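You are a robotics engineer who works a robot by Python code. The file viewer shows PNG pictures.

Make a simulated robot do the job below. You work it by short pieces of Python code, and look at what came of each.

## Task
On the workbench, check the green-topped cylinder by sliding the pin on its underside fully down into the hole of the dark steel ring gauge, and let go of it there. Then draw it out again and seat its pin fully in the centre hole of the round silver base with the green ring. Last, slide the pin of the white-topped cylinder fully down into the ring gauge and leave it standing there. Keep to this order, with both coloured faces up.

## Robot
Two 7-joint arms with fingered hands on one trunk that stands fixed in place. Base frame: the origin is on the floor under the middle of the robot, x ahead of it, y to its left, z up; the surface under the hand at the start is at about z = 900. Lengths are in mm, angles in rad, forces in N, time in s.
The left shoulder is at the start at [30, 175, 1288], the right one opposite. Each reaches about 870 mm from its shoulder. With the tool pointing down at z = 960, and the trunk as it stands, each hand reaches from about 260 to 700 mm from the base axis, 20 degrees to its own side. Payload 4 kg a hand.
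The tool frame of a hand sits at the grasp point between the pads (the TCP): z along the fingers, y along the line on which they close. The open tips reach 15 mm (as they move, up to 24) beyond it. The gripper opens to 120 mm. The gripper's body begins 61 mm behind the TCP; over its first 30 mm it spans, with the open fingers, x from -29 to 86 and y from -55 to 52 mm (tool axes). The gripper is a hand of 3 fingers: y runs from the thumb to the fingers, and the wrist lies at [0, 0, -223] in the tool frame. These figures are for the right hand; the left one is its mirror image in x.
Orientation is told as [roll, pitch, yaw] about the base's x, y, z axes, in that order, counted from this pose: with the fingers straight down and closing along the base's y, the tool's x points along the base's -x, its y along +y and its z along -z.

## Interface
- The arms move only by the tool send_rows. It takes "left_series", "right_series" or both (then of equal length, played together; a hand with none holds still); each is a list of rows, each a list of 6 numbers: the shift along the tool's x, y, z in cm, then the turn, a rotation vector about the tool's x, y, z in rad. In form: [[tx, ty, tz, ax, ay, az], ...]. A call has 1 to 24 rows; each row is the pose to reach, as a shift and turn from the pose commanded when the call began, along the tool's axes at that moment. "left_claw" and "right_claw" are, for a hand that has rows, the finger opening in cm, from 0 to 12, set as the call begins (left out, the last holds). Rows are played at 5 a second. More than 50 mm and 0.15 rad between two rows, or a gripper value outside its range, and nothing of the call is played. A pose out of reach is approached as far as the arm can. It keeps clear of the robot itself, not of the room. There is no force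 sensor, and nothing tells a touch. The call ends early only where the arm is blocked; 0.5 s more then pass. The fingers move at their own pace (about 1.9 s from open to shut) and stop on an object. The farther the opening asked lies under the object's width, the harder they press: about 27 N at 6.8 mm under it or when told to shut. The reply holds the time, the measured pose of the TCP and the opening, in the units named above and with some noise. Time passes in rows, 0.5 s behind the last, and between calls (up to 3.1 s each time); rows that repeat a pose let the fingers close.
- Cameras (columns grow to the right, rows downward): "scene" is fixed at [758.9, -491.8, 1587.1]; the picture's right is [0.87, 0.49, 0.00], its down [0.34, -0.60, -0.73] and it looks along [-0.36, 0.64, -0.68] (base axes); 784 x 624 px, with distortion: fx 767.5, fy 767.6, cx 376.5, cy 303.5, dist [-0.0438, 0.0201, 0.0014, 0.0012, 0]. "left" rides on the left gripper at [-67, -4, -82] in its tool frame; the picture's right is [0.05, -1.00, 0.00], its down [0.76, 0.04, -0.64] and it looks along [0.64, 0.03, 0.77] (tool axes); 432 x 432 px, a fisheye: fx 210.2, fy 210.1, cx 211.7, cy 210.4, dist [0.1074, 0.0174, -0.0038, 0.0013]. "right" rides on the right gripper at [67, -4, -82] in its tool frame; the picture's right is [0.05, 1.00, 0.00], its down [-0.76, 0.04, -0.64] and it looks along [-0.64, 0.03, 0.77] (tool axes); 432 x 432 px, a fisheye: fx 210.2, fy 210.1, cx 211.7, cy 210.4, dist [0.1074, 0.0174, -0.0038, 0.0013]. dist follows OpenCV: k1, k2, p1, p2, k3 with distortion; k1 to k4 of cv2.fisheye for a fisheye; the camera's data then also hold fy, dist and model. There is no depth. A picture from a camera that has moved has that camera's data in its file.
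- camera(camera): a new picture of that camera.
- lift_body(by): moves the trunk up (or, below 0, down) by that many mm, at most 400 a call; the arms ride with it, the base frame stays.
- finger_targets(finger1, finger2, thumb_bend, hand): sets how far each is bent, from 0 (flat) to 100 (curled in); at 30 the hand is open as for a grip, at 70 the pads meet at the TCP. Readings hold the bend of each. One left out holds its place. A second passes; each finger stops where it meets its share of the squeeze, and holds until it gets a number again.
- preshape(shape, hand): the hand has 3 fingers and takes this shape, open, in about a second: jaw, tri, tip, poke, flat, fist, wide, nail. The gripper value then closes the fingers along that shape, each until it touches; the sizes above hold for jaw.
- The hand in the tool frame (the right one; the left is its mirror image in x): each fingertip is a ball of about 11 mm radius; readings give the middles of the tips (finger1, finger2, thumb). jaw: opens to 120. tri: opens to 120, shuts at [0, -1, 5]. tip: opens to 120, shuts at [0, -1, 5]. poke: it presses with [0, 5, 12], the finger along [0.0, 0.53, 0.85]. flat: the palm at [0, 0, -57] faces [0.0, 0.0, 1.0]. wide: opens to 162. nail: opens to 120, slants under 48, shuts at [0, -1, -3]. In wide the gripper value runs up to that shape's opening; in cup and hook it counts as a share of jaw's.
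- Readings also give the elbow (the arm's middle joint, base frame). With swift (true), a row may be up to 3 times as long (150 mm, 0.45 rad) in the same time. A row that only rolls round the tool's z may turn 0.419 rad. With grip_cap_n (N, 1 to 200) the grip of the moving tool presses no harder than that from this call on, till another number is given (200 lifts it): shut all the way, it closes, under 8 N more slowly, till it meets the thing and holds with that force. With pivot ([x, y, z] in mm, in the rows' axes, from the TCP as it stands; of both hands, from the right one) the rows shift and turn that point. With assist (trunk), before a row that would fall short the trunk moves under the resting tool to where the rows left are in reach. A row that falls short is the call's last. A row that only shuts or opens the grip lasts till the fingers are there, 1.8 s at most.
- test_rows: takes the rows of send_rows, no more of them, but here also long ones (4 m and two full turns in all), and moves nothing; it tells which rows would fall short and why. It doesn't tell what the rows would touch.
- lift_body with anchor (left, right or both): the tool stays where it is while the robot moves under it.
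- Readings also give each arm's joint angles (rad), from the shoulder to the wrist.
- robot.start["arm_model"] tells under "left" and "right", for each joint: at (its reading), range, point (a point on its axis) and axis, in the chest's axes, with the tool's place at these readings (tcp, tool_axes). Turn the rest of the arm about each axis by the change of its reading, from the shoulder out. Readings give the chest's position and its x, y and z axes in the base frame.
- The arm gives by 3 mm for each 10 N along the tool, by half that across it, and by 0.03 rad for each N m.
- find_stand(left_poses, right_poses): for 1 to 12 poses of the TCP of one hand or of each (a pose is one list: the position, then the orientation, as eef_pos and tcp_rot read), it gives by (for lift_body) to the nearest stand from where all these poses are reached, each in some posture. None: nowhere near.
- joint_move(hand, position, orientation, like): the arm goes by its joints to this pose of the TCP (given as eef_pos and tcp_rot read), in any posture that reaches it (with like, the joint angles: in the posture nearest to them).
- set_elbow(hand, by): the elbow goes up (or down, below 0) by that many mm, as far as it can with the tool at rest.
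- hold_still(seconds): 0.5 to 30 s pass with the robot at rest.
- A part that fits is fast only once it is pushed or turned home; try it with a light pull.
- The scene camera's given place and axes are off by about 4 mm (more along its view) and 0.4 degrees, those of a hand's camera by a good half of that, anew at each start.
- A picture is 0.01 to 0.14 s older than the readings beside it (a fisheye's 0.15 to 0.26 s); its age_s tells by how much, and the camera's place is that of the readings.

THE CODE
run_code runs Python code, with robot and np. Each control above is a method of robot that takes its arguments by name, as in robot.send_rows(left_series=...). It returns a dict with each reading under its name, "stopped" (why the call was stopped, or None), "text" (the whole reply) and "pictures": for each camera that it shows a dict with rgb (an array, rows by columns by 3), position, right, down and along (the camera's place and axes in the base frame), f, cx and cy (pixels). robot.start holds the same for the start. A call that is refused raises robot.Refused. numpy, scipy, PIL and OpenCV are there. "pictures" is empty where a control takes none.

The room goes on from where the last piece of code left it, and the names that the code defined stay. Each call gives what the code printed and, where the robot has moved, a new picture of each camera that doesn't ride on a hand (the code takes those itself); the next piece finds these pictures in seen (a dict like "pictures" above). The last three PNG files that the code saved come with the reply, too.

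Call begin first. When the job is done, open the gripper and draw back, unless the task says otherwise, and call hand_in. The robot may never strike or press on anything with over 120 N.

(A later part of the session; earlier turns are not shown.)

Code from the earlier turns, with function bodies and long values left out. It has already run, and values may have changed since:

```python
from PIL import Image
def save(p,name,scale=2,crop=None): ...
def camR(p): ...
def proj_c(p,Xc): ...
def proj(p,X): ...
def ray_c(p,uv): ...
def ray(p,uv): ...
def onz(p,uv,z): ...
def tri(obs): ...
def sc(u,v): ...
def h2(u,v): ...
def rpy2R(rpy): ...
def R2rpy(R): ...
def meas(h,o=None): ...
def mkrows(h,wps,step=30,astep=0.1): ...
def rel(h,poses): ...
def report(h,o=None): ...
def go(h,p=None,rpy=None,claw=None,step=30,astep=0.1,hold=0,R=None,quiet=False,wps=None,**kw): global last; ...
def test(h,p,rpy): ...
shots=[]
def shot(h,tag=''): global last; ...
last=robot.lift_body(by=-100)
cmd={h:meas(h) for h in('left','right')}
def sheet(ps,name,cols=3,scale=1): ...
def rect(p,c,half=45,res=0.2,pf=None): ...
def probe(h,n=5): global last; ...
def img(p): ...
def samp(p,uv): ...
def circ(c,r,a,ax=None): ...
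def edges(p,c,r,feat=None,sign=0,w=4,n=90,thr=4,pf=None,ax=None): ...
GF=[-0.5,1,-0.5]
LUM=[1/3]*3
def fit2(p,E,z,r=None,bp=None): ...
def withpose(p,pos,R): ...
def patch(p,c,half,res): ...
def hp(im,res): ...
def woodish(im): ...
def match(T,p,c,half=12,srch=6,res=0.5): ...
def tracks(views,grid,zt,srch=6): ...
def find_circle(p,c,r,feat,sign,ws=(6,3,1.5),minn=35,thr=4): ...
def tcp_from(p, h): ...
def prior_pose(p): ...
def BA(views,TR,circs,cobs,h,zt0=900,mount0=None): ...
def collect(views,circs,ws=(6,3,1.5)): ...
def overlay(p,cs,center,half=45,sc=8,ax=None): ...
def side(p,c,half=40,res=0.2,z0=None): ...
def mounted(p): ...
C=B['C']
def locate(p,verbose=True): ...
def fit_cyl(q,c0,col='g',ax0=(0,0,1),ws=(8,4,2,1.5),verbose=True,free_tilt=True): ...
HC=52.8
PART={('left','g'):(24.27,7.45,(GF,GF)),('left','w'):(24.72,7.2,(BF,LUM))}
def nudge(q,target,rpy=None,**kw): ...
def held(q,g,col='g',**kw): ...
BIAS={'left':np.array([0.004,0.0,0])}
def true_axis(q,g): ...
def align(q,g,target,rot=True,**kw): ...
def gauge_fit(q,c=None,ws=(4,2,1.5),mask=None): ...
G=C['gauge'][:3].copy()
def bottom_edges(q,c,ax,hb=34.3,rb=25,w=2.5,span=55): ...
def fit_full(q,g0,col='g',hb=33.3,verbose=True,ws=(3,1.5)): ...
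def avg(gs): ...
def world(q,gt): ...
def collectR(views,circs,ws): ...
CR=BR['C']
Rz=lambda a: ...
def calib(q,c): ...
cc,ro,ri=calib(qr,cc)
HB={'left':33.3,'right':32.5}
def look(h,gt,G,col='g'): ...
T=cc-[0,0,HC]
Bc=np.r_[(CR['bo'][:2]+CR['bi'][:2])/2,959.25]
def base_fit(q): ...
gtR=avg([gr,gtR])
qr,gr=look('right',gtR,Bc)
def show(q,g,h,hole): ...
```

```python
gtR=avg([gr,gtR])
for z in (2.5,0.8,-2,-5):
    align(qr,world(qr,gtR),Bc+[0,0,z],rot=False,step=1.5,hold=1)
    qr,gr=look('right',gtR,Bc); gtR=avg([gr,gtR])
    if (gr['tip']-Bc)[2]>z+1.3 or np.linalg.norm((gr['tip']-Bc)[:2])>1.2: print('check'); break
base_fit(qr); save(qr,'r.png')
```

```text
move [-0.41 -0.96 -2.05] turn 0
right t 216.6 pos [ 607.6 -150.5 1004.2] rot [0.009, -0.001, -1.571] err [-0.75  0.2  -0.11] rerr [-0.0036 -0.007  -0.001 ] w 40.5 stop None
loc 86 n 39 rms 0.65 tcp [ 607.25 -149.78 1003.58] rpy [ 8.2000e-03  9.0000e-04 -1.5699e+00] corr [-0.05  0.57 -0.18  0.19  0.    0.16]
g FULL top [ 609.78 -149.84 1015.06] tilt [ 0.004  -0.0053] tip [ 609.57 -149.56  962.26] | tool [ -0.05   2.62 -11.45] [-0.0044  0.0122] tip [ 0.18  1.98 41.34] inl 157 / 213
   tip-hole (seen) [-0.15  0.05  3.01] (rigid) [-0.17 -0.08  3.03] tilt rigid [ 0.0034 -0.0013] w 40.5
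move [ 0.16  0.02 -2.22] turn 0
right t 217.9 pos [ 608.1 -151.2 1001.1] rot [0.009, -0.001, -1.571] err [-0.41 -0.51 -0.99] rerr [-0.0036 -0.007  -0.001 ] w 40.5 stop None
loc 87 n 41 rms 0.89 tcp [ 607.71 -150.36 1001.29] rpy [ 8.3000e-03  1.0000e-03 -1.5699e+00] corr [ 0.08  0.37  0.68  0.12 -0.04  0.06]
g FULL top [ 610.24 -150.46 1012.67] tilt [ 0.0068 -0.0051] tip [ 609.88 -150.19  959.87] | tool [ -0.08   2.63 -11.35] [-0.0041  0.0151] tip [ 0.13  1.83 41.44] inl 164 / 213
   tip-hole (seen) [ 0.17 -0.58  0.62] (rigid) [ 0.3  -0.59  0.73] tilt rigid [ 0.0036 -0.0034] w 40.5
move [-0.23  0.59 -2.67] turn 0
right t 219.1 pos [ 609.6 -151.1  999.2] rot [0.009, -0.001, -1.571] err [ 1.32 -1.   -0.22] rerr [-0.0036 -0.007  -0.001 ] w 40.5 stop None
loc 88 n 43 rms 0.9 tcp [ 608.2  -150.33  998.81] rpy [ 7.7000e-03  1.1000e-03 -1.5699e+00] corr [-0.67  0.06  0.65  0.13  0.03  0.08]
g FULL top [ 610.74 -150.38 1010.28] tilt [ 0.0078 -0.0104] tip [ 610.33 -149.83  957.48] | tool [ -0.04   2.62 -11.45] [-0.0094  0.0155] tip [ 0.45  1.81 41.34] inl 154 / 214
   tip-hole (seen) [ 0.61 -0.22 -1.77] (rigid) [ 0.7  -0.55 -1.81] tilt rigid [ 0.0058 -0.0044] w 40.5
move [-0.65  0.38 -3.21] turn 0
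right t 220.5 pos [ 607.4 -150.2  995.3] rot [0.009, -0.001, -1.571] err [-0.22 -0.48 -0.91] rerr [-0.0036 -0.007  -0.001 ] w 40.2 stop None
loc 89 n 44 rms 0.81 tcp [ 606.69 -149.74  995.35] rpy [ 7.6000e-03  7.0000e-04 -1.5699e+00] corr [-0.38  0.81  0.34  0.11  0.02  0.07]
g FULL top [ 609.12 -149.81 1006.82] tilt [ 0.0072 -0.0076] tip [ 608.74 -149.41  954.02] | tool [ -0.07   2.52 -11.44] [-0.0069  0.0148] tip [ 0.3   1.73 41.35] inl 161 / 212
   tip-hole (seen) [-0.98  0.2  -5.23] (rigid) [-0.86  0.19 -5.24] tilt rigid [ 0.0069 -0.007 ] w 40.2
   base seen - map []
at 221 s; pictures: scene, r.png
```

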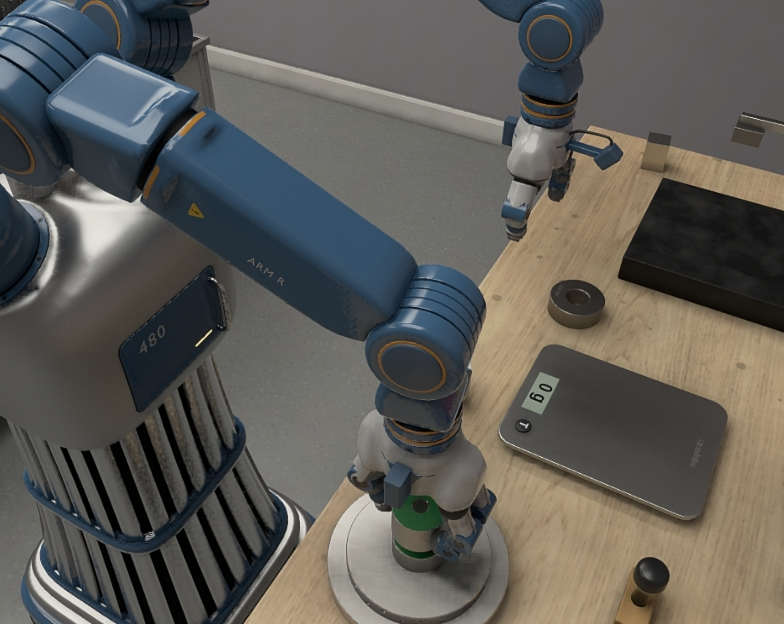

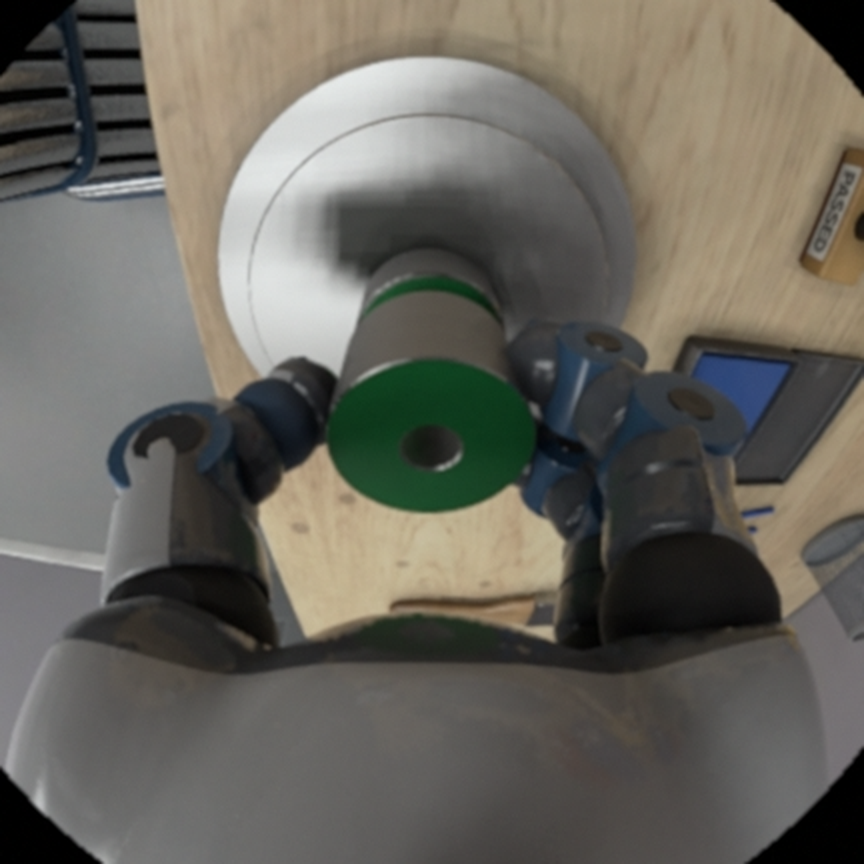

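```python
for z in (-9,-13,-16.5,-19.5):
    w=world(qr,gtR); tgt=Bc+[0,0,z]; tgt[:2]=0.5*Bc[:2]+0.5*w['tip'][:2]
    align(qr,w,tgt,rot=False,step=2,hold=1)
    qr,gr=look('right',gtR,Bc); gtR=avg([gr,gtR])
    if (gr['tip']-Bc)[2]>z+1.3: print('stopped following'); break
save(qr,'r.png')
```

```text
move [ 0.46 -0.1  -3.76] turn 0
right t 221.7 pos [ 608.5 -148.6  991.5] rot [0.009, -0.001, -1.571] err [ 0.42  1.21 -0.95] rerr [-0.0036 -0.007  -0.001 ] w 40.2 stop None
loc 90 n 44 rms 0.84 tcp [ 607.93 -149.68  991.2 ] rpy [ 7.70e-03  8.00e-04 -1.57e+00] corr [-0.47 -0.01  0.76  0.07 -0.01  0.15]
g FULL top [ 610.4  -149.74 1002.7 ] tilt [ 0.0106 -0.008 ] tip [ 609.84 -149.32  949.9 ] | tool [ -0.05   2.57 -11.48] [-0.0072  0.0183] tip [ 0.33  1.6  41.31] inl 152 / 208
   tip-hole (seen) [ 0.12  0.29 -9.35] (rigid) [ 0.32  0.25 -9.39] tilt rigid [ 0.007  -0.0074] w 40.2
move [-0.11 -0.14 -3.63] turn 0
right t 222.9 pos [ 607.4 -148.9  986.8] rot [0.009, -0.001, -1.571] err [-0.57  1.05 -2.02] rerr [-0.0036 -0.007  -0.001 ] w 40.2 stop None
loc 91 n 48 rms 0.9 tcp [ 607.52 -149.29  987.19] rpy [ 8.2000e-03  3.0000e-04 -1.5702e+00] corr [0.37 0.2  0.68 0.06 0.02 0.07]
g FULL top [ 609.96 -149.46  998.53] tilt [ 0.0093 -0.0059] tip [ 609.47 -149.15  945.74] | tool [ -0.17   2.53 -11.32] [-0.0056  0.0175] tip [ 0.12  1.61 41.47] inl 140 / 210
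   tip-hole (seen) [ -0.25   0.46 -13.51] (rigid) [ -0.17   0.64 -13.38] tilt rigid [ 0.0083 -0.0072] w 40.2
move [ 0.1  -0.27 -3.06] turn 0
right t 224.1 pos [ 608.9 -150.4  983.9] rot [0.009, -0.001, -1.571] err [ 0.82 -0.18 -1.87] rerr [-0.0036 -0.007  -0.001 ] w 40.2 stop None
loc 92 n 50 rms 0.71 tcp [ 607.73 -149.84  984.51] rpy [ 8.40e-03  5.00e-04 -1.57e+00] corr [-1.    0.52  1.09  0.16 -0.03  0.01]
g FULL top [ 610.08 -149.23  996.88] tilt [-0.0019 -0.0258] tip [ 610.18 -147.87  944.1 ] | tool [  0.62   2.46 -12.34] [-0.0253  0.0065] tip [ 1.95  2.12 40.44] inl 151 / 196
   tip-hole (seen) [  0.46   1.74 -15.15] (rigid) [ 1.000e-02  0.000e+00 -1.612e+01] tilt rigid [ 0.0086 -0.0067] w 40.2
stopped following
at 225 s; pictures: scene, r.png
```

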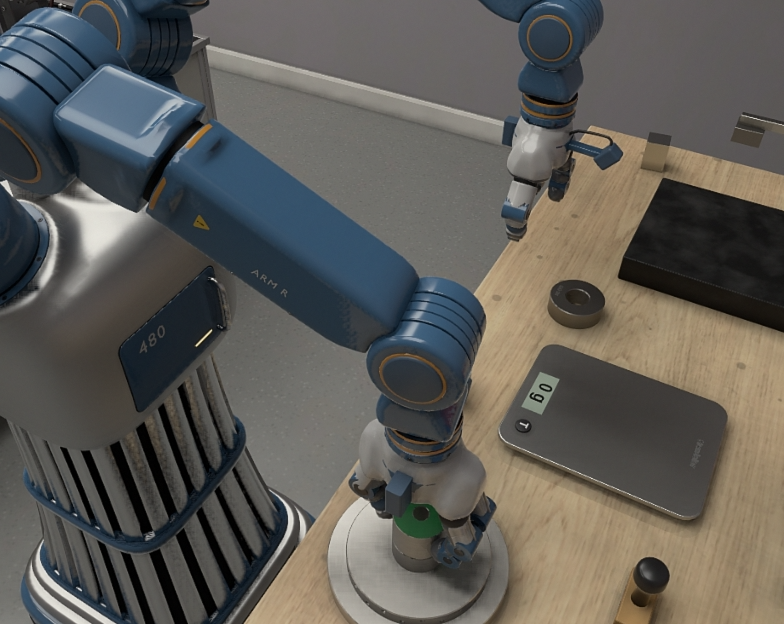

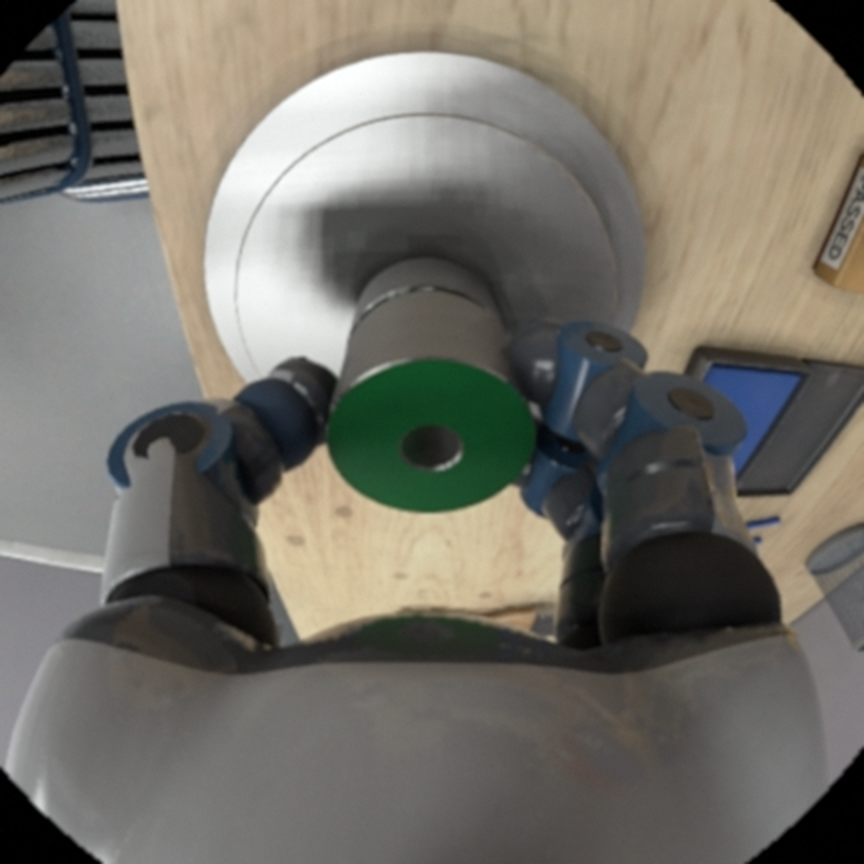

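```python
gtR=dict(ct=np.array([-0.08,2.55,-11.4]),at=np.array([-0.006,0.016,-1]))
def look2(h,gt,G,col='g'):
    q=locate(shot(h)); w=world(q,gt); g=fit_cyl(q,w['c'],col,ax0=w['ax'],ws=(3,1.5))
    print('   top-hole (seen)',np.round(g['c']-G,2),'(rigid)',np.round(w['c']-G,2),'w',last[h+'_gripper_width'])
    return q,g
for i in (89,90,91,92):
    qq=locate(shots[i],False); w=world(qq,gtR); fit_cyl(qq,w['c'],ax0=w['ax'],ws=(3,1.5))
for dz in (-1.7,-1.7,-1.2):
    go('right',cmd['right'][0]+[0,0,dz],step=1,hold=1)
    qr,gr=look2('right',gtR,Bc)
save(qr,'r.png')
```

```text
g top [ 609.07 -149.18 1007.69] tilt [-0.0016 -0.0249] tip [ 609.15 -147.86  954.91] in tool [  0.57   2.47 -12.32] [-0.0242  0.006 ] med 0.134 inl 134 / 162
g top [ 610.29 -149.12 1003.53] tilt [-0.0009 -0.0247] tip [ 610.33 -147.81  950.74] in tool [  0.57   2.46 -12.31] [-0.0239  0.0068] med 0.128 inl 128 / 162
g top [ 609.89 -148.74  999.45] tilt [-0.0019 -0.0227] tip [ 609.99 -147.54  946.67] in tool [  0.55   2.47 -12.24] [-0.0224  0.0062] med 0.121 inl 137 / 162
g top [ 610.1  -149.35  996.73] tilt [-0.0052 -0.0206] tip [ 610.37 -148.26  943.94] in tool [  0.5    2.47 -12.19] [-0.0201  0.0031] med 0.115 inl 131 / 162
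right t 225.3 pos [ 608.6 -149.3  983.1] rot [0.009, -0.001, -1.571] err [ 0.52  0.92 -0.97] rerr [-0.0036 -0.007  -0.001 ] w 40.2 stop None
loc 93 n 50 rms 0.7 tcp [ 608.41 -149.46  982.72] rpy [ 8.3000e-03  2.0000e-04 -1.5701e+00] corr [-0.14  0.08  0.57  0.11 -0.04  0.11]
g top [ 610.76 -148.93  994.95] tilt [-0.006 -0.022] tip [ 611.08 -147.76  942.16] in tool [  0.54   2.46 -12.2 ] [-0.0218  0.0023] med 0.111 inl 127 / 162
   top-hole (seen) [ 1.04  0.68 35.7 ] (rigid) [ 1.14  0.06 34.89] w 40.2
right t 226.5 pos [ 606.1 -148.9  981.2] rot [0.01, -0.001, -1.571] err [-1.98  1.32 -1.17] rerr [-0.0036 -0.008  -0.001 ] w 40.2 stop None
loc 94 n 50 rms 0.73 tcp [ 607.45 -149.55  982.26] rpy [ 9.1000e-03  3.0000e-04 -1.5699e+00] corr [0.29 0.04 0.66 0.12 0.02 0.05]
g top [ 609.85 -149.    994.66] tilt [-0.0019 -0.0229] tip [ 609.95 -147.79  941.87] in tool [  0.55   2.52 -12.37] [-0.0225  0.0072] med 0.119 inl 129 / 162
   top-hole (seen) [ 0.13  0.6  35.41] (rigid) [ 1.700e-01 -2.000e-02  3.443e+01] w 40.2
right t 227.7 pos [ 606.  -148.9  981.2] rot [0.009, -0.001, -1.571] err [-2.08  1.32  0.03] rerr [-0.0036 -0.007  -0.001 ] w 40.2 stop None
loc 95 n 50 rms 0.72 tcp [ 607.38 -149.55  982.28] rpy [ 8.7000e-03  4.0000e-04 -1.5699e+00] corr [0.34 0.04 0.72 0.13 0.05 0.05]
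g top [ 609.82 -149.11  994.57] tilt [-0.0013 -0.0211] tip [ 609.89 -147.99  941.78] in tool [  0.44   2.54 -12.27] [-0.0207  0.0073] med 0.129 inl 139 / 162
   top-hole (seen) [ 0.1   0.5  35.32] (rigid) [ 1.100e-01 -2.000e-02  3.445e+01] w 40.2
at 228 s; pictures: scene, r.png
```

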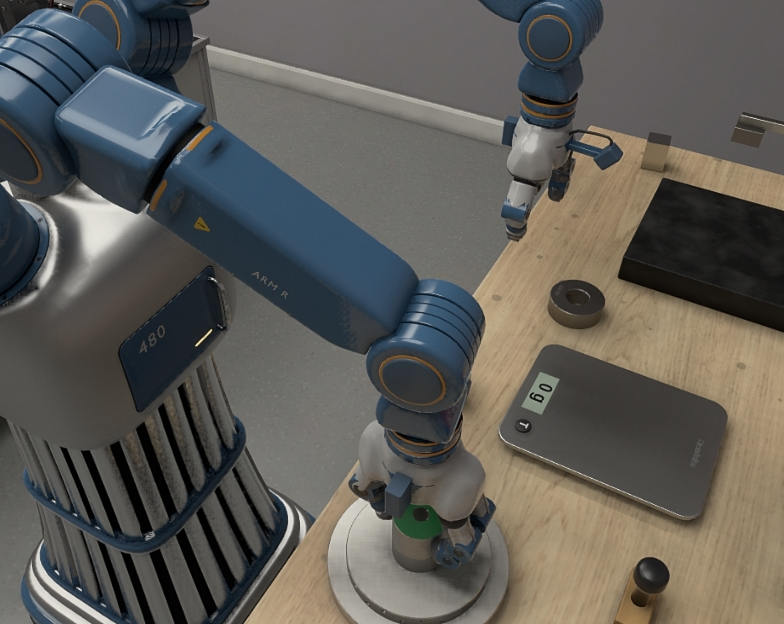

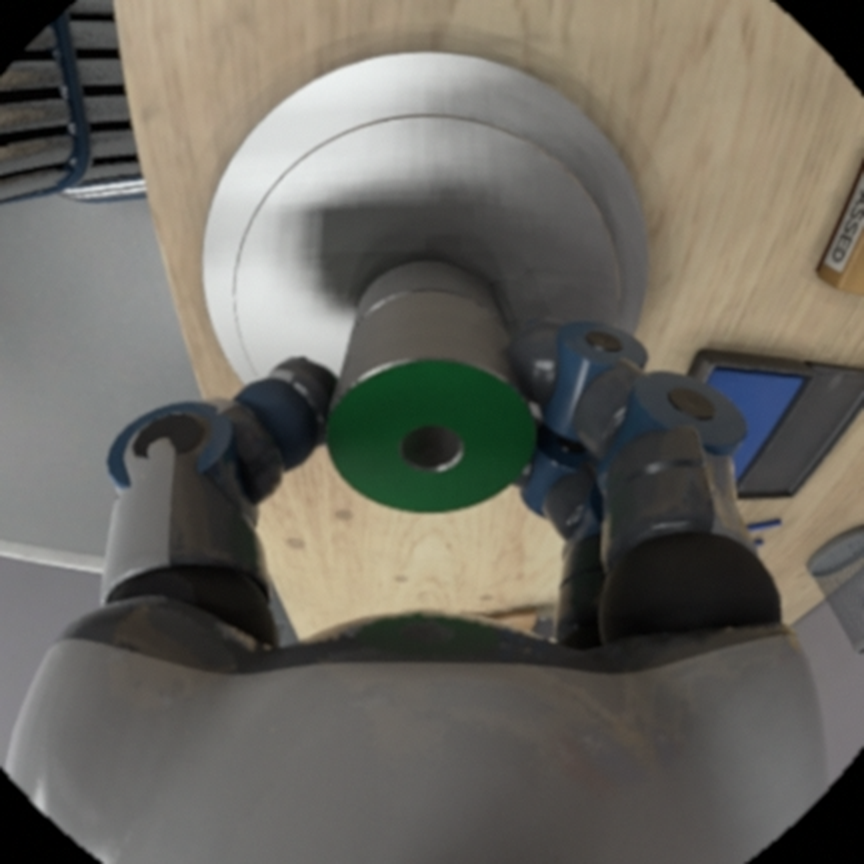

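```python
go('right',cmd['right'][0]+[0,0,1.5],hold=1)
go('right',claw=55,hold=4)
go('right',claw=80,hold=3)
go('right',cmd['right'][0]+[0,0,65],step=12)
qr=locate(shot('right')); calib_c=find_circle(qr,[*Bc[:2],Bc[2]+35.2],24,GF,-1,ws=(4,2,1.5)); print(np.round(calib_c[1],2),calib_c[2])
RsideR=rpy2R([0,-0.87,0])
wps=[([540,-150,1060],rpy2R([0,0,-1.2])),([530,-150,1060],rpy2R([0,0,0])),([530,-150,1030],RsideR),([545,-150,972],RsideR)]
t=robot.test_rows(right_series=rel('right',mkrows('right',wps,60,0.3)))['text']; print(t)
if 'every row is in reach' in t:
    go('right',wps=wps[:3],claw=120,astep=0.14); go('right',wps=wps[3:],step=15)
    p=shot('right'); save(p,'r.png'); save(p,'o.png',8,(150,160,280,290))
```

```text
right t 228.9 pos [ 606.  -148.9  981.2] rot [0.009, -0.001, -1.571] err [-2.08  1.32 -1.47] rerr [-0.0036 -0.007  -0.001 ] w 40.2 stop None
right t 230.9 pos [ 605.8 -149.   980.9] rot [0.009, -0.001, -1.571] err [-2.28  1.22 -1.77] rerr [-0.0036 -0.007  -0.001 ] w 55.3 stop None
right t 232.3 pos [ 605.8 -149.   980.9] rot [0.009, -0.001, -1.571] err [-2.28  1.22 -1.77] rerr [-0.0036 -0.007  -0.001 ] w 79.8 stop None
right t 234.1 pos [ 608.6 -149.9 1047.6] rot [0.009, -0.001, -1.571] err [ 0.52  0.32 -0.07] rerr [-0.0036 -0.007  -0.001 ] w 80.0 stop None
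loc 96 n 98 rms 0.68 tcp [ 607.02 -149.71 1046.97] rpy [ 9.90e-03  8.00e-04 -1.57e+00] corr [-0.82  0.32 -0.03  0.08 -0.14  0.13]
[ 609.43 -149.79   23.83] 0.05518218062922031
every row is in reach
right fingertips at the last pose, as now bent (base frame): [[538.0, -100.0, 955.0], [558.0, -100.0, 979.0], [547.0, -202.0, 969.0]]
right t 239.9 pos [ 529.5 -150.1 1028.4] rot [0.002, -0.87, 0.003] err [-0.5 -0.1 -1.6] rerr [0.0013 0.     0.0045] w 119.8 stop None
right t 241.2 pos [ 544.5 -150.5  970.5] rot [0.002, -0.87, 0.003] err [-0.5 -0.5 -1.5] rerr [0.0013 0.     0.0045] w 119.8 stop None
at 242 s; pictures: scene, r.png, o.png
```

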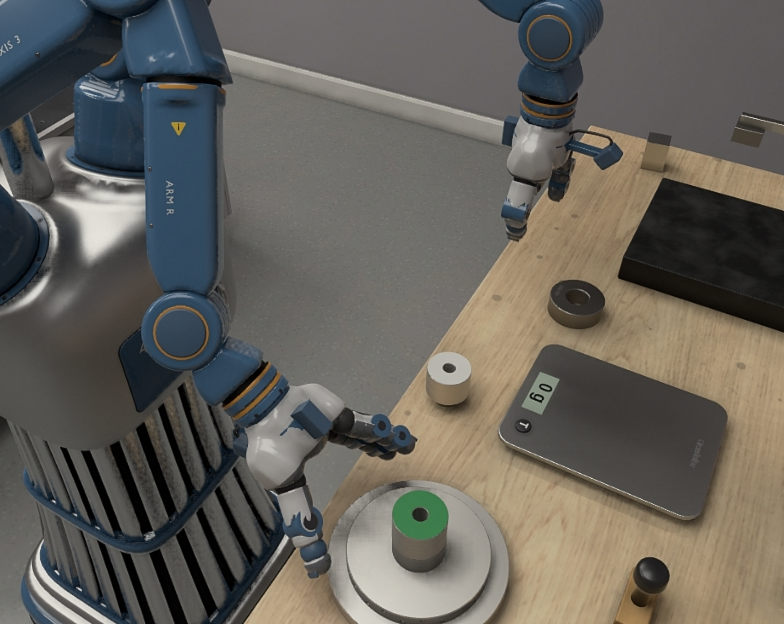

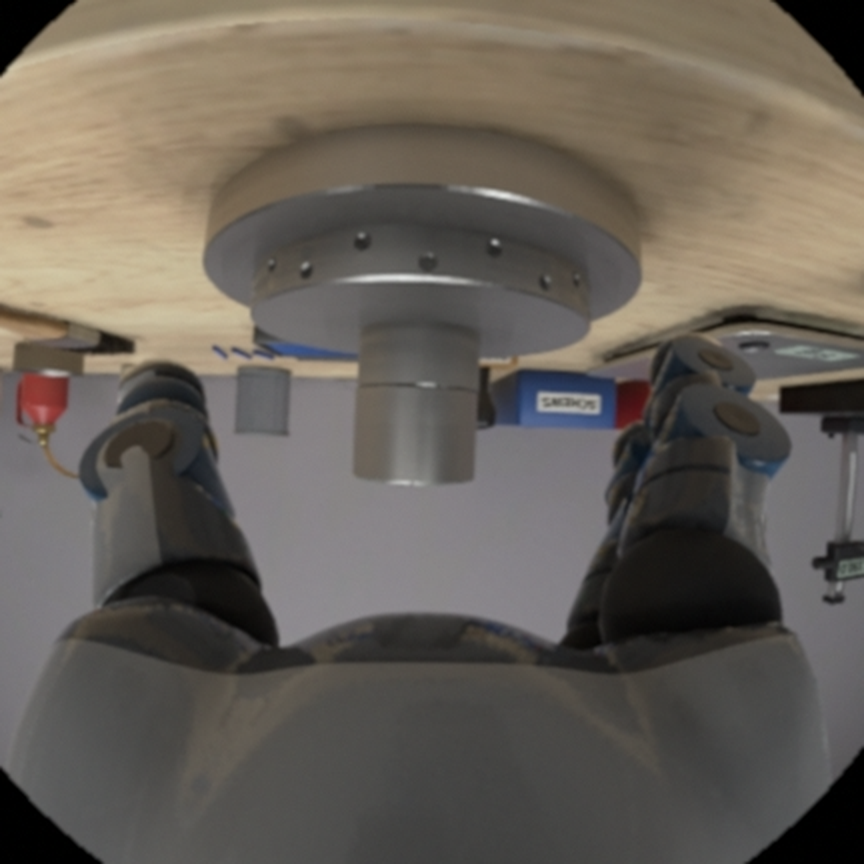

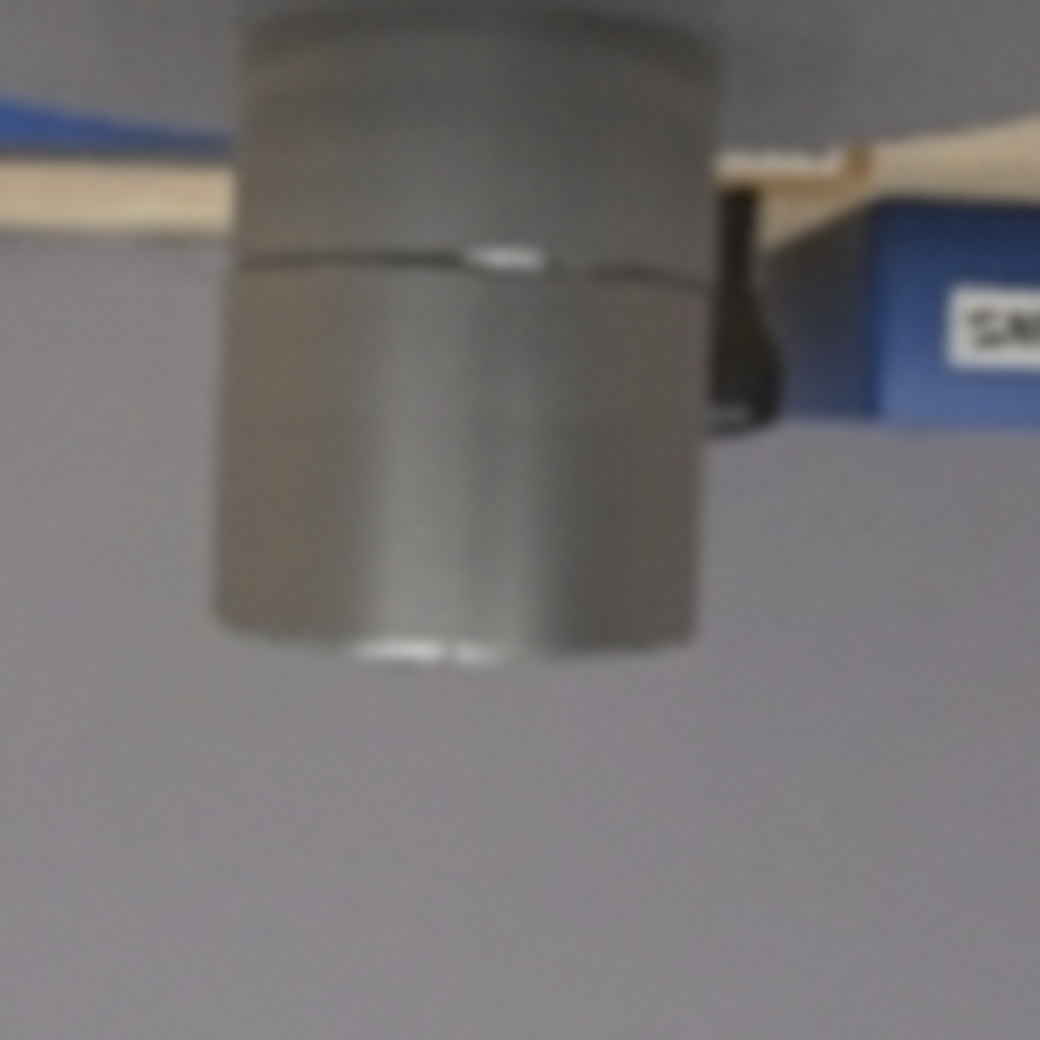

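```python
go('right',wps=[([520,-150,1040],RsideR),([500,-260,1100],rpy2R([0,0,0]))],astep=0.14)
go('left',[544,54.5,1000],[0,0,0],claw=76,astep=0.14)
q=locate(shot('left'))
ZW=C['w'][2]
def calibw(q,c):
    fo=find_circle(q,[c[0],c[1],ZW],24.6,LUM,-1,ws=(5,3,1.5),thr=2); fi=find_circle(q,[*fo[1][:2],ZW],7.3,LUM,1,ws=(3,1.5),thr=2)
    cc=np.array([*fo[1][:2],ZW]); E,X,ang,cb=bottom_edges(q,cc,np.array([0,0,1.]),33.3,25); dr=np.linalg.norm(X-cb,axis=1)-25
    print('outer',np.round(fo[1],2),round(fo[2],3),len(fo[0]),'inner',np.round(fi[1],2),round(fi[2],3),'bottom',np.round([np.median(dr[(ang>a)&(ang<a+22)]) for a in (-55,-33,-11,11,33)],2))
    return cc
cw=calibw(q,C['w'][:3])
save(q,'l.png')
```

```text
right t 244.2 pos [ 499.6 -260.1 1097.2] rot [0.003, 0.002, -0.001] err [-0.4 -0.1 -2.8] rerr [ 0.003  0.002 -0.001] w 119.8 stop None
left t 246.2 pos [543.9  54.4 997.1] rot [0.003, 0.004, -0.006] err [-0.1 -0.1 -2.9] rerr [ 0.003  0.004 -0.006] w 74.9 stop None
loc 98 n 74 rms 0.61 tcp [542.68  56.19 998.04] rpy [ 0.001   0.0028 -0.0042] corr [-0.01  1.   -0.4  -0.07 -0.1  -0.07]
outer [543.4   55.86  24.47] 0.153 76 inner [543.54  55.87   7.33] 0.03 bottom [0.16 0.19 0.22 0.14 0.08]
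at 247 s; pictures: scene, l.png
```

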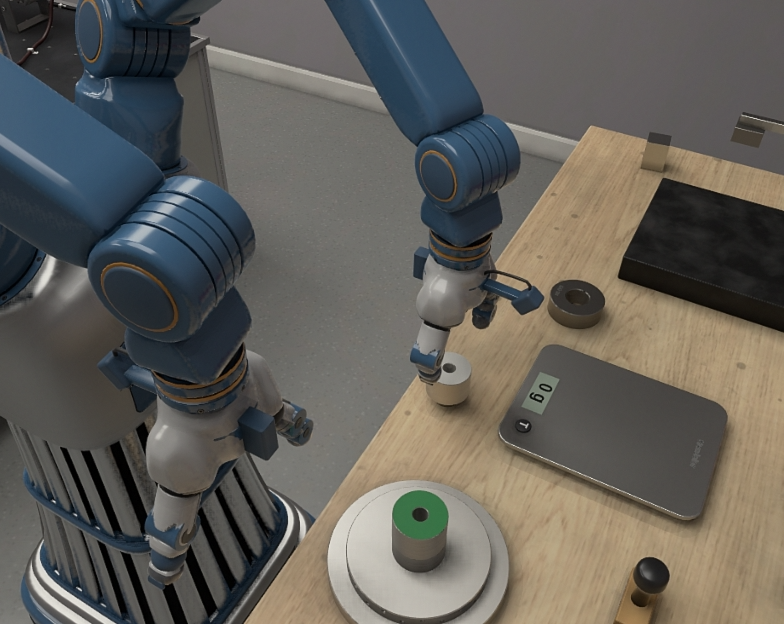

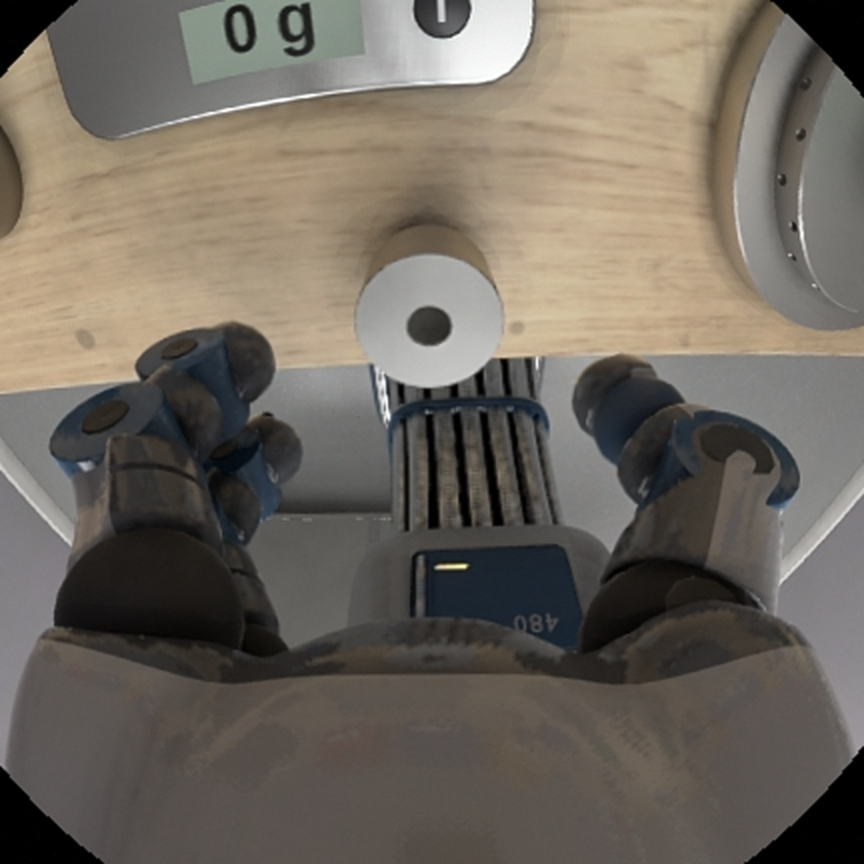

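```python
nudge(q,cw+[0,-1.5,-10.5],step=10)
q=locate(shot('left')); cw=calibw(q,cw)
PART[('left','w')]=(24.45,7.33,(LUM,LUM))
g=fit_cyl(q,cw,'w',ws=(3,1.5)); g=fit_full(q,g,'w')
Image.fromarray(overlay(q,[(g['c'],24.45,(255,0,0)),(g['c'],7.33,(255,0,0)),(g['c']-g['ax']*33.3,25,(255,255,0))],g['c']-g['ax']*15,75,6,ax=g['ax'])).save('o.png')
```

```text
left t 248.2 pos [543.8  53.1 945.9] rot [0.003, 0.004, -0.004] err [-0.92  0.43 -0.65] rerr [ 0.003  0.004 -0.004] w 74.9 stop None
loc 99 n 39 rms 0.54 tcp [543.11  55.43 946.35] rpy [ 0.001   0.0031 -0.0041] corr [ 0.02  1.46 -0.15  0.   -0.03  0.  ]
outer [543.28  55.89  24.54] 0.097 81 inner [543.34  55.93   7.42] 0.061 bottom [0.25 0.32 0.5  0.38 0.25]
w top [543.32  55.92 955.06] tilt [0.0096 0.001 ] tip [542.81  55.87 902.26] in tool [-0.18  0.5  -8.7 ] [-0.0065  0.002 ] med 0.084 inl 134 / 153
w FULL top [543.78  55.91 955.6 ] tilt [-0.0015  0.0011] tip [543.86  55.85 902.8 ] | tool [-0.65  0.49 -9.25] [0.0046 0.002 ] tip [-0.89  0.38 43.55] inl 177 / 204
at 249 s; pictures: scene, o.png
```

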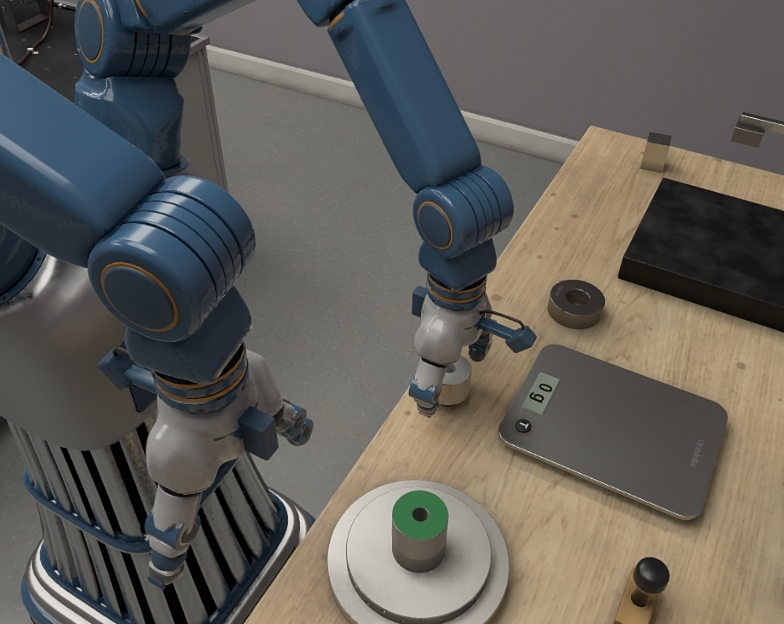

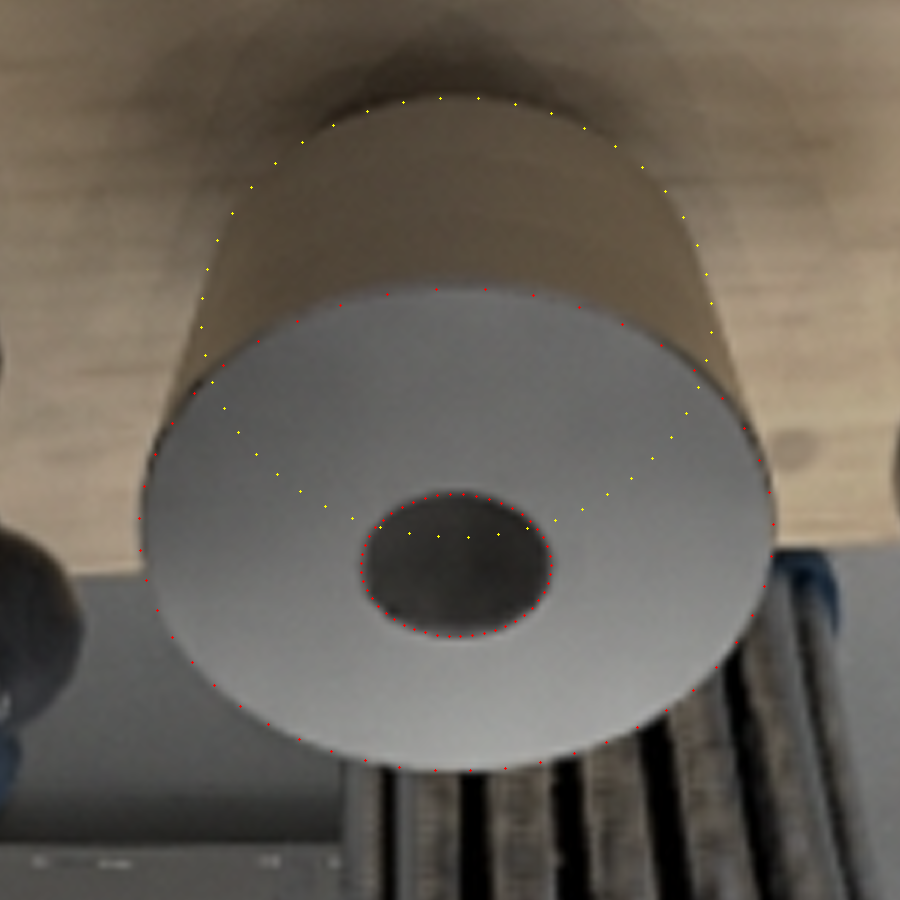

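```python
def lookw(gt,G):
    q=locate(shot('left')); w=world(q,gt); g=fit_full(q,w,'w',ws=(5,3,1.5,1.5))
    print('   tip-hole (seen)',np.round(g['tip']-G,2),'(rigid)',np.round(w['tip']-G,2),'tilt rigid',np.round(w['ax'][:2],4),'w',last['left_gripper_width'])
    return q,g
T=g['tip'].copy()
nudge(q,g['c']+[0,-1.6,-10.5],claw=58,hold=3)
q=locate(shot('left')); g=fit_full(q,g,'w')
go('left',claw=0,hold=8,grip_cap_n=5)
q,g=lookw(avg([g]),T)
go('left',claw=0,hold=5,grip_cap_n=25)
q,g=lookw(avg([g]),T); print(last['left_fingertips'])
go('left',cmd['left'][0]+[0,0,12],step=4)
q,g=lookw(avg([g]),T)
go('left',cmd['left'][0]+[0,0,48],step=12)
q,g=lookw(avg([g]),T)
save(q,'l.png')
```

```text
left t 249.9 pos [543.3  52.6 943.6] rot [0.001, 0.004, -0.004] err [-2.1   1.05 -1.7 ] rerr [ 0.001  0.004 -0.004] w 51.8 stop None
loc 100 n 39 rms 0.52 tcp [543.75  53.54 944.85] rpy [ 0.0013  0.0033 -0.0042] corr [-0.18  1.35  0.54  0.01 -0.01 -0.01]
w FULL top [543.83  55.88 955.6 ] tilt [-0.0003  0.002 ] tip [543.85  55.78 902.8 ] | tool [ -0.03   2.35 -10.75] [0.0036 0.0032] tip [-0.22  2.18 42.05] inl 178 / 202
left t 253.2 pos [543.3  52.5 943.5] rot [0.001, 0.004, -0.004] err [-2.1   0.95 -1.8 ] rerr [ 0.001  0.004 -0.004] w 42.6 stop None
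loc 101 n 40 rms 0.5 tcp [543.74  53.55 944.76] rpy [ 0.0009  0.0029 -0.0042] corr [-0.15  1.4   0.55 -0.02 -0.06 -0.  ]
w FULL top [543.83  55.82 955.6 ] tilt [0.0012 0.0012] tip [543.77  55.76 902.8 ] | tool [ -0.06   2.29 -10.84] [0.0017 0.0021] tip [-0.15  2.17 41.96] inl 190 / 204
   tip-hole (seen) [-0.09 -0.1  -0.  ] (rigid) [-0.01 -0.09 -0.1 ] tilt rigid [-0.0007  0.0023] w 42.2
left t 255.0 pos [543.3  52.6 943.1] rot [0.003, 0.004, -0.004] err [-2.1   1.05 -2.2 ] rerr [ 0.003  0.004 -0.004] w 41.2 stop None
loc 102 n 39 rms 0.5 tcp [543.75  53.61 944.35] rpy [ 0.001  0.003 -0.004] corr [-0.17  1.41  0.53 -0.03 -0.06  0.01]
w FULL top [544.13  56.68 955.78] tilt [0.0041 0.0172] tip [543.91  55.77 902.98] | tool [ -0.33   3.08 -11.42] [-0.001   0.0182] tip [-0.27  2.11 41.37] inl 186 / 205
   tip-hole (seen) [ 0.05 -0.09  0.18] (rigid) [-0.08 -0.03 -0.41] tilt rigid [0.0013 0.0011] w 41.2
[[-16.7, 30.9, 5.1], [16.3, 30.9, 3.8], [-0.7, -31.5, 2.5]]
left t 256.5 pos [544.1  51.4 955.8] rot [0.001, 0.002, -0.004] err [-1.3  -0.15 -1.5 ] rerr [ 0.001  0.002 -0.004] w 41.2 stop None
loc 103 n 46 rms 0.56 tcp [544.62  53.28 956.19] rpy [ 0.0008  0.0033 -0.004 ] corr [ 0.65  1.75  0.88  0.01 -0.09 -0.02]
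w FULL top [544.81  56.25 967.61] tilt [0.0037 0.0157] tip [544.61  55.42 914.81] | tool [ -0.13   2.98 -11.42] [-0.0003  0.0165] tip [-0.12  2.11 41.37] inl 188 / 199
   tip-hole (seen) [ 0.75 -0.43 12.01] (rigid) [ 0.91 -0.43 12.01] tilt rigid [0.0044 0.0174] w 41.2
left t 258.2 pos [ 544.2   52.6 1005.6] rot [0.001, 0.002, -0.004] err [-1.2   1.05  0.3 ] rerr [ 0.001  0.002 -0.004] w 41.2 stop None
loc 104 n 79 rms 0.52 tcp [ 544.34   54.64 1004.48] rpy [ 0.0006  0.0027 -0.0041] corr [-0.23  1.81 -0.19 -0.06 -0.08 -0.03]
w FULL top [ 544.54   57.63 1015.87] tilt [0.0043 0.0163] tip [544.31  56.76 963.07] | tool [ -0.15   3.   -11.39] [-0.0015  0.0169] tip [-0.07  2.1  41.41] inl 201 / 205
   tip-hole (seen) [ 0.45  0.91 60.27] (rigid) [ 0.5   0.91 60.3 ] tilt rigid [0.0031 0.0159] w 41.2
at 259 s; pictures: scene, l.png
```

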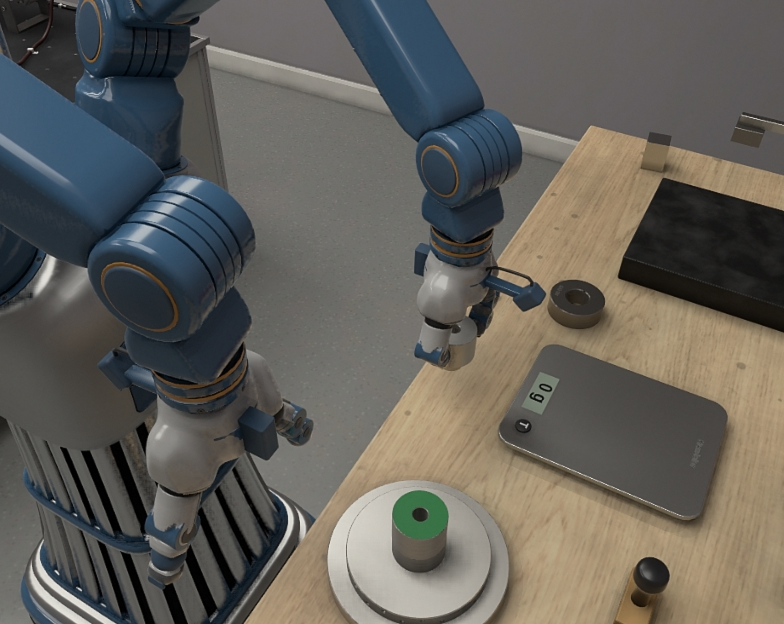

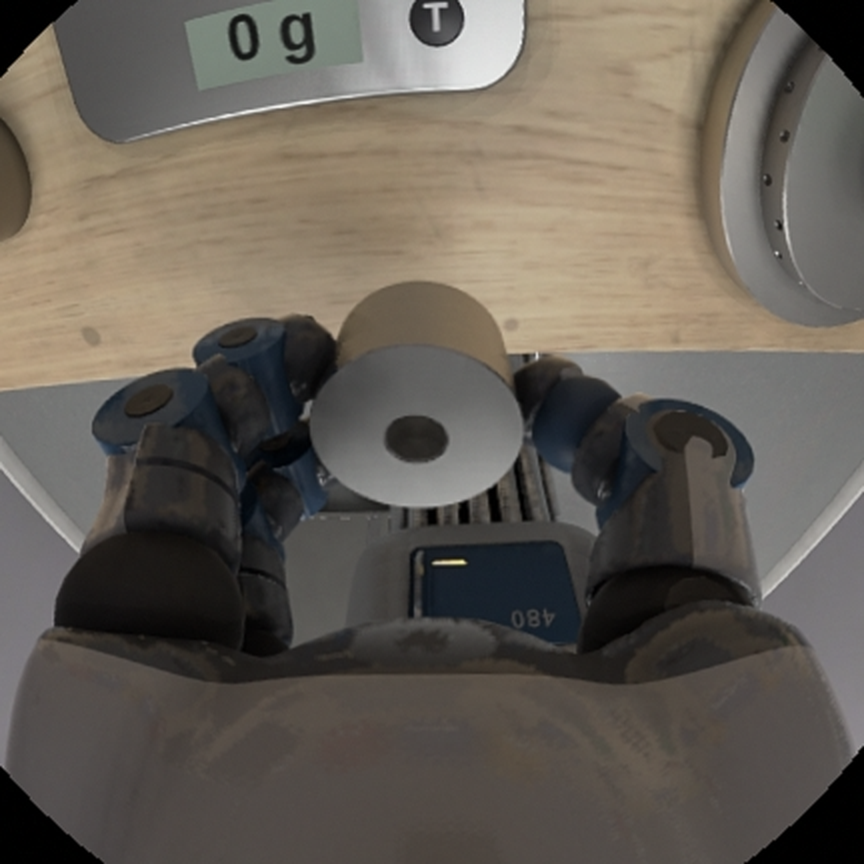

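```python
gt=avg([g])
align(q,g,G+[-40,0,36],step=15)
q,g=lookw(gt,G); Gn=gauge_fit(q,ws=(6,3,1.5)); gt=avg([g])
assert np.linalg.norm(Gn-G)<1
align(q,g,G+[0,0,22],step=10)
q,g=lookw(gt,G); gauge_fit(q); gt=avg([g])
align(q,g,G+[0,0,5],step=5)
q,g=lookw(gt,G); gauge_fit(q); gt=avg([g,gt])
save(q,'l.png')
```

```text
move [ 40.61 212.49  -0.64] turn [ 0.0163 -0.0043  0.    ]
left t 262.3 pos [ 584.5  263.3 1003.8] rot [0.014, -0.003, -0.004] err [-1.5  -0.73 -0.86] rerr [-0.0023  0.0013 -0.004 ] w 41.2 stop None
loc 105 n 67 rms 0.75 tcp [ 584.82  263.47 1003.66] rpy [ 0.0158 -0.0032 -0.0041] corr [-0.12  0.18 -0.35 -0.03  0.05 -0.03]
w FULL top [ 584.94  266.28 1015.05] tilt [0.0003 0.0016] tip [584.92 266.19 962.25] | tool [ -0.14   2.99 -11.34] [-0.0035  0.0175] tip [4.000e-02 2.060e+00 4.145e+01] inl 210 / 214
   tip-hole (seen) [-40.17  -3.73  35.77] (rigid) [-40.06  -3.7   35.81] tilt rigid [-0.0017  0.0011] w 41.2
gauge [625.29 269.91 926.48] med 0.136 inl 145 / 180
move [ 40.16   3.67 -13.77] turn [ 0.0016 -0.0003  0.    ]
left t 264.1 pos [624.1 265.3 989.3] rot [0.014, -0.002, -0.006] err [-2.06 -2.4  -1.59] rerr [-0.0039  0.0026 -0.006 ] w 41.1 stop None
loc 106 n 46 rms 0.86 tcp [623.9  266.74 989.73] rpy [ 0.016  -0.0029 -0.0043] corr [-0.33  0.32 -0.03  0.03  0.07 -0.02]
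w FULL top [ 624.11  269.34 1001.04] tilt [-0.0022 -0.0036] tip [624.22 269.53 948.24] | tool [ -0.23   2.78 -11.27] [-0.0008  0.0124] tip [-0.19  2.13 41.53] inl 190 / 200
   tip-hole (seen) [-0.87 -0.4  21.76] (rigid) [-1.1  -0.46 21.84] tilt rigid [0.0006 0.0015] w 41.1
gauge [625.   270.03 926.48] med 0.157 inl 80 / 114
move [  0.96   0.54 -16.75] turn [-0.0036  0.0022  0.    ]
left t 266.4 pos [627.1 267.9 974.2] rot [0.016, -0.003, -0.004] err [-0.03 -0.35  0.06] rerr [ 0.0017 -0.0006 -0.004 ] w 41.1 stop None
loc 107 n 37 rms 0.89 tcp [625.64 266.92 973.62] rpy [ 0.0162 -0.002  -0.0042] corr [-1.34 -1.16 -0.02  0.07  0.04 -0.06]
w FULL top [625.94 269.51 985.01] tilt [-0.004  -0.0028] tip [626.15 269.66 932.21] | tool [ -0.31   2.78 -11.35] [0.002  0.0134] tip [-0.42  2.07 41.45] inl 164 / 180
   tip-hole (seen) [ 1.05 -0.27  5.74] (rigid) [ 0.83 -0.21  5.65] tilt rigid [-0.0013 -0.0038] w 41.1
gauge [625.18 269.97 926.48] med 0.147 inl 75 / 99
at 267 s; pictures: scene, l.png
```

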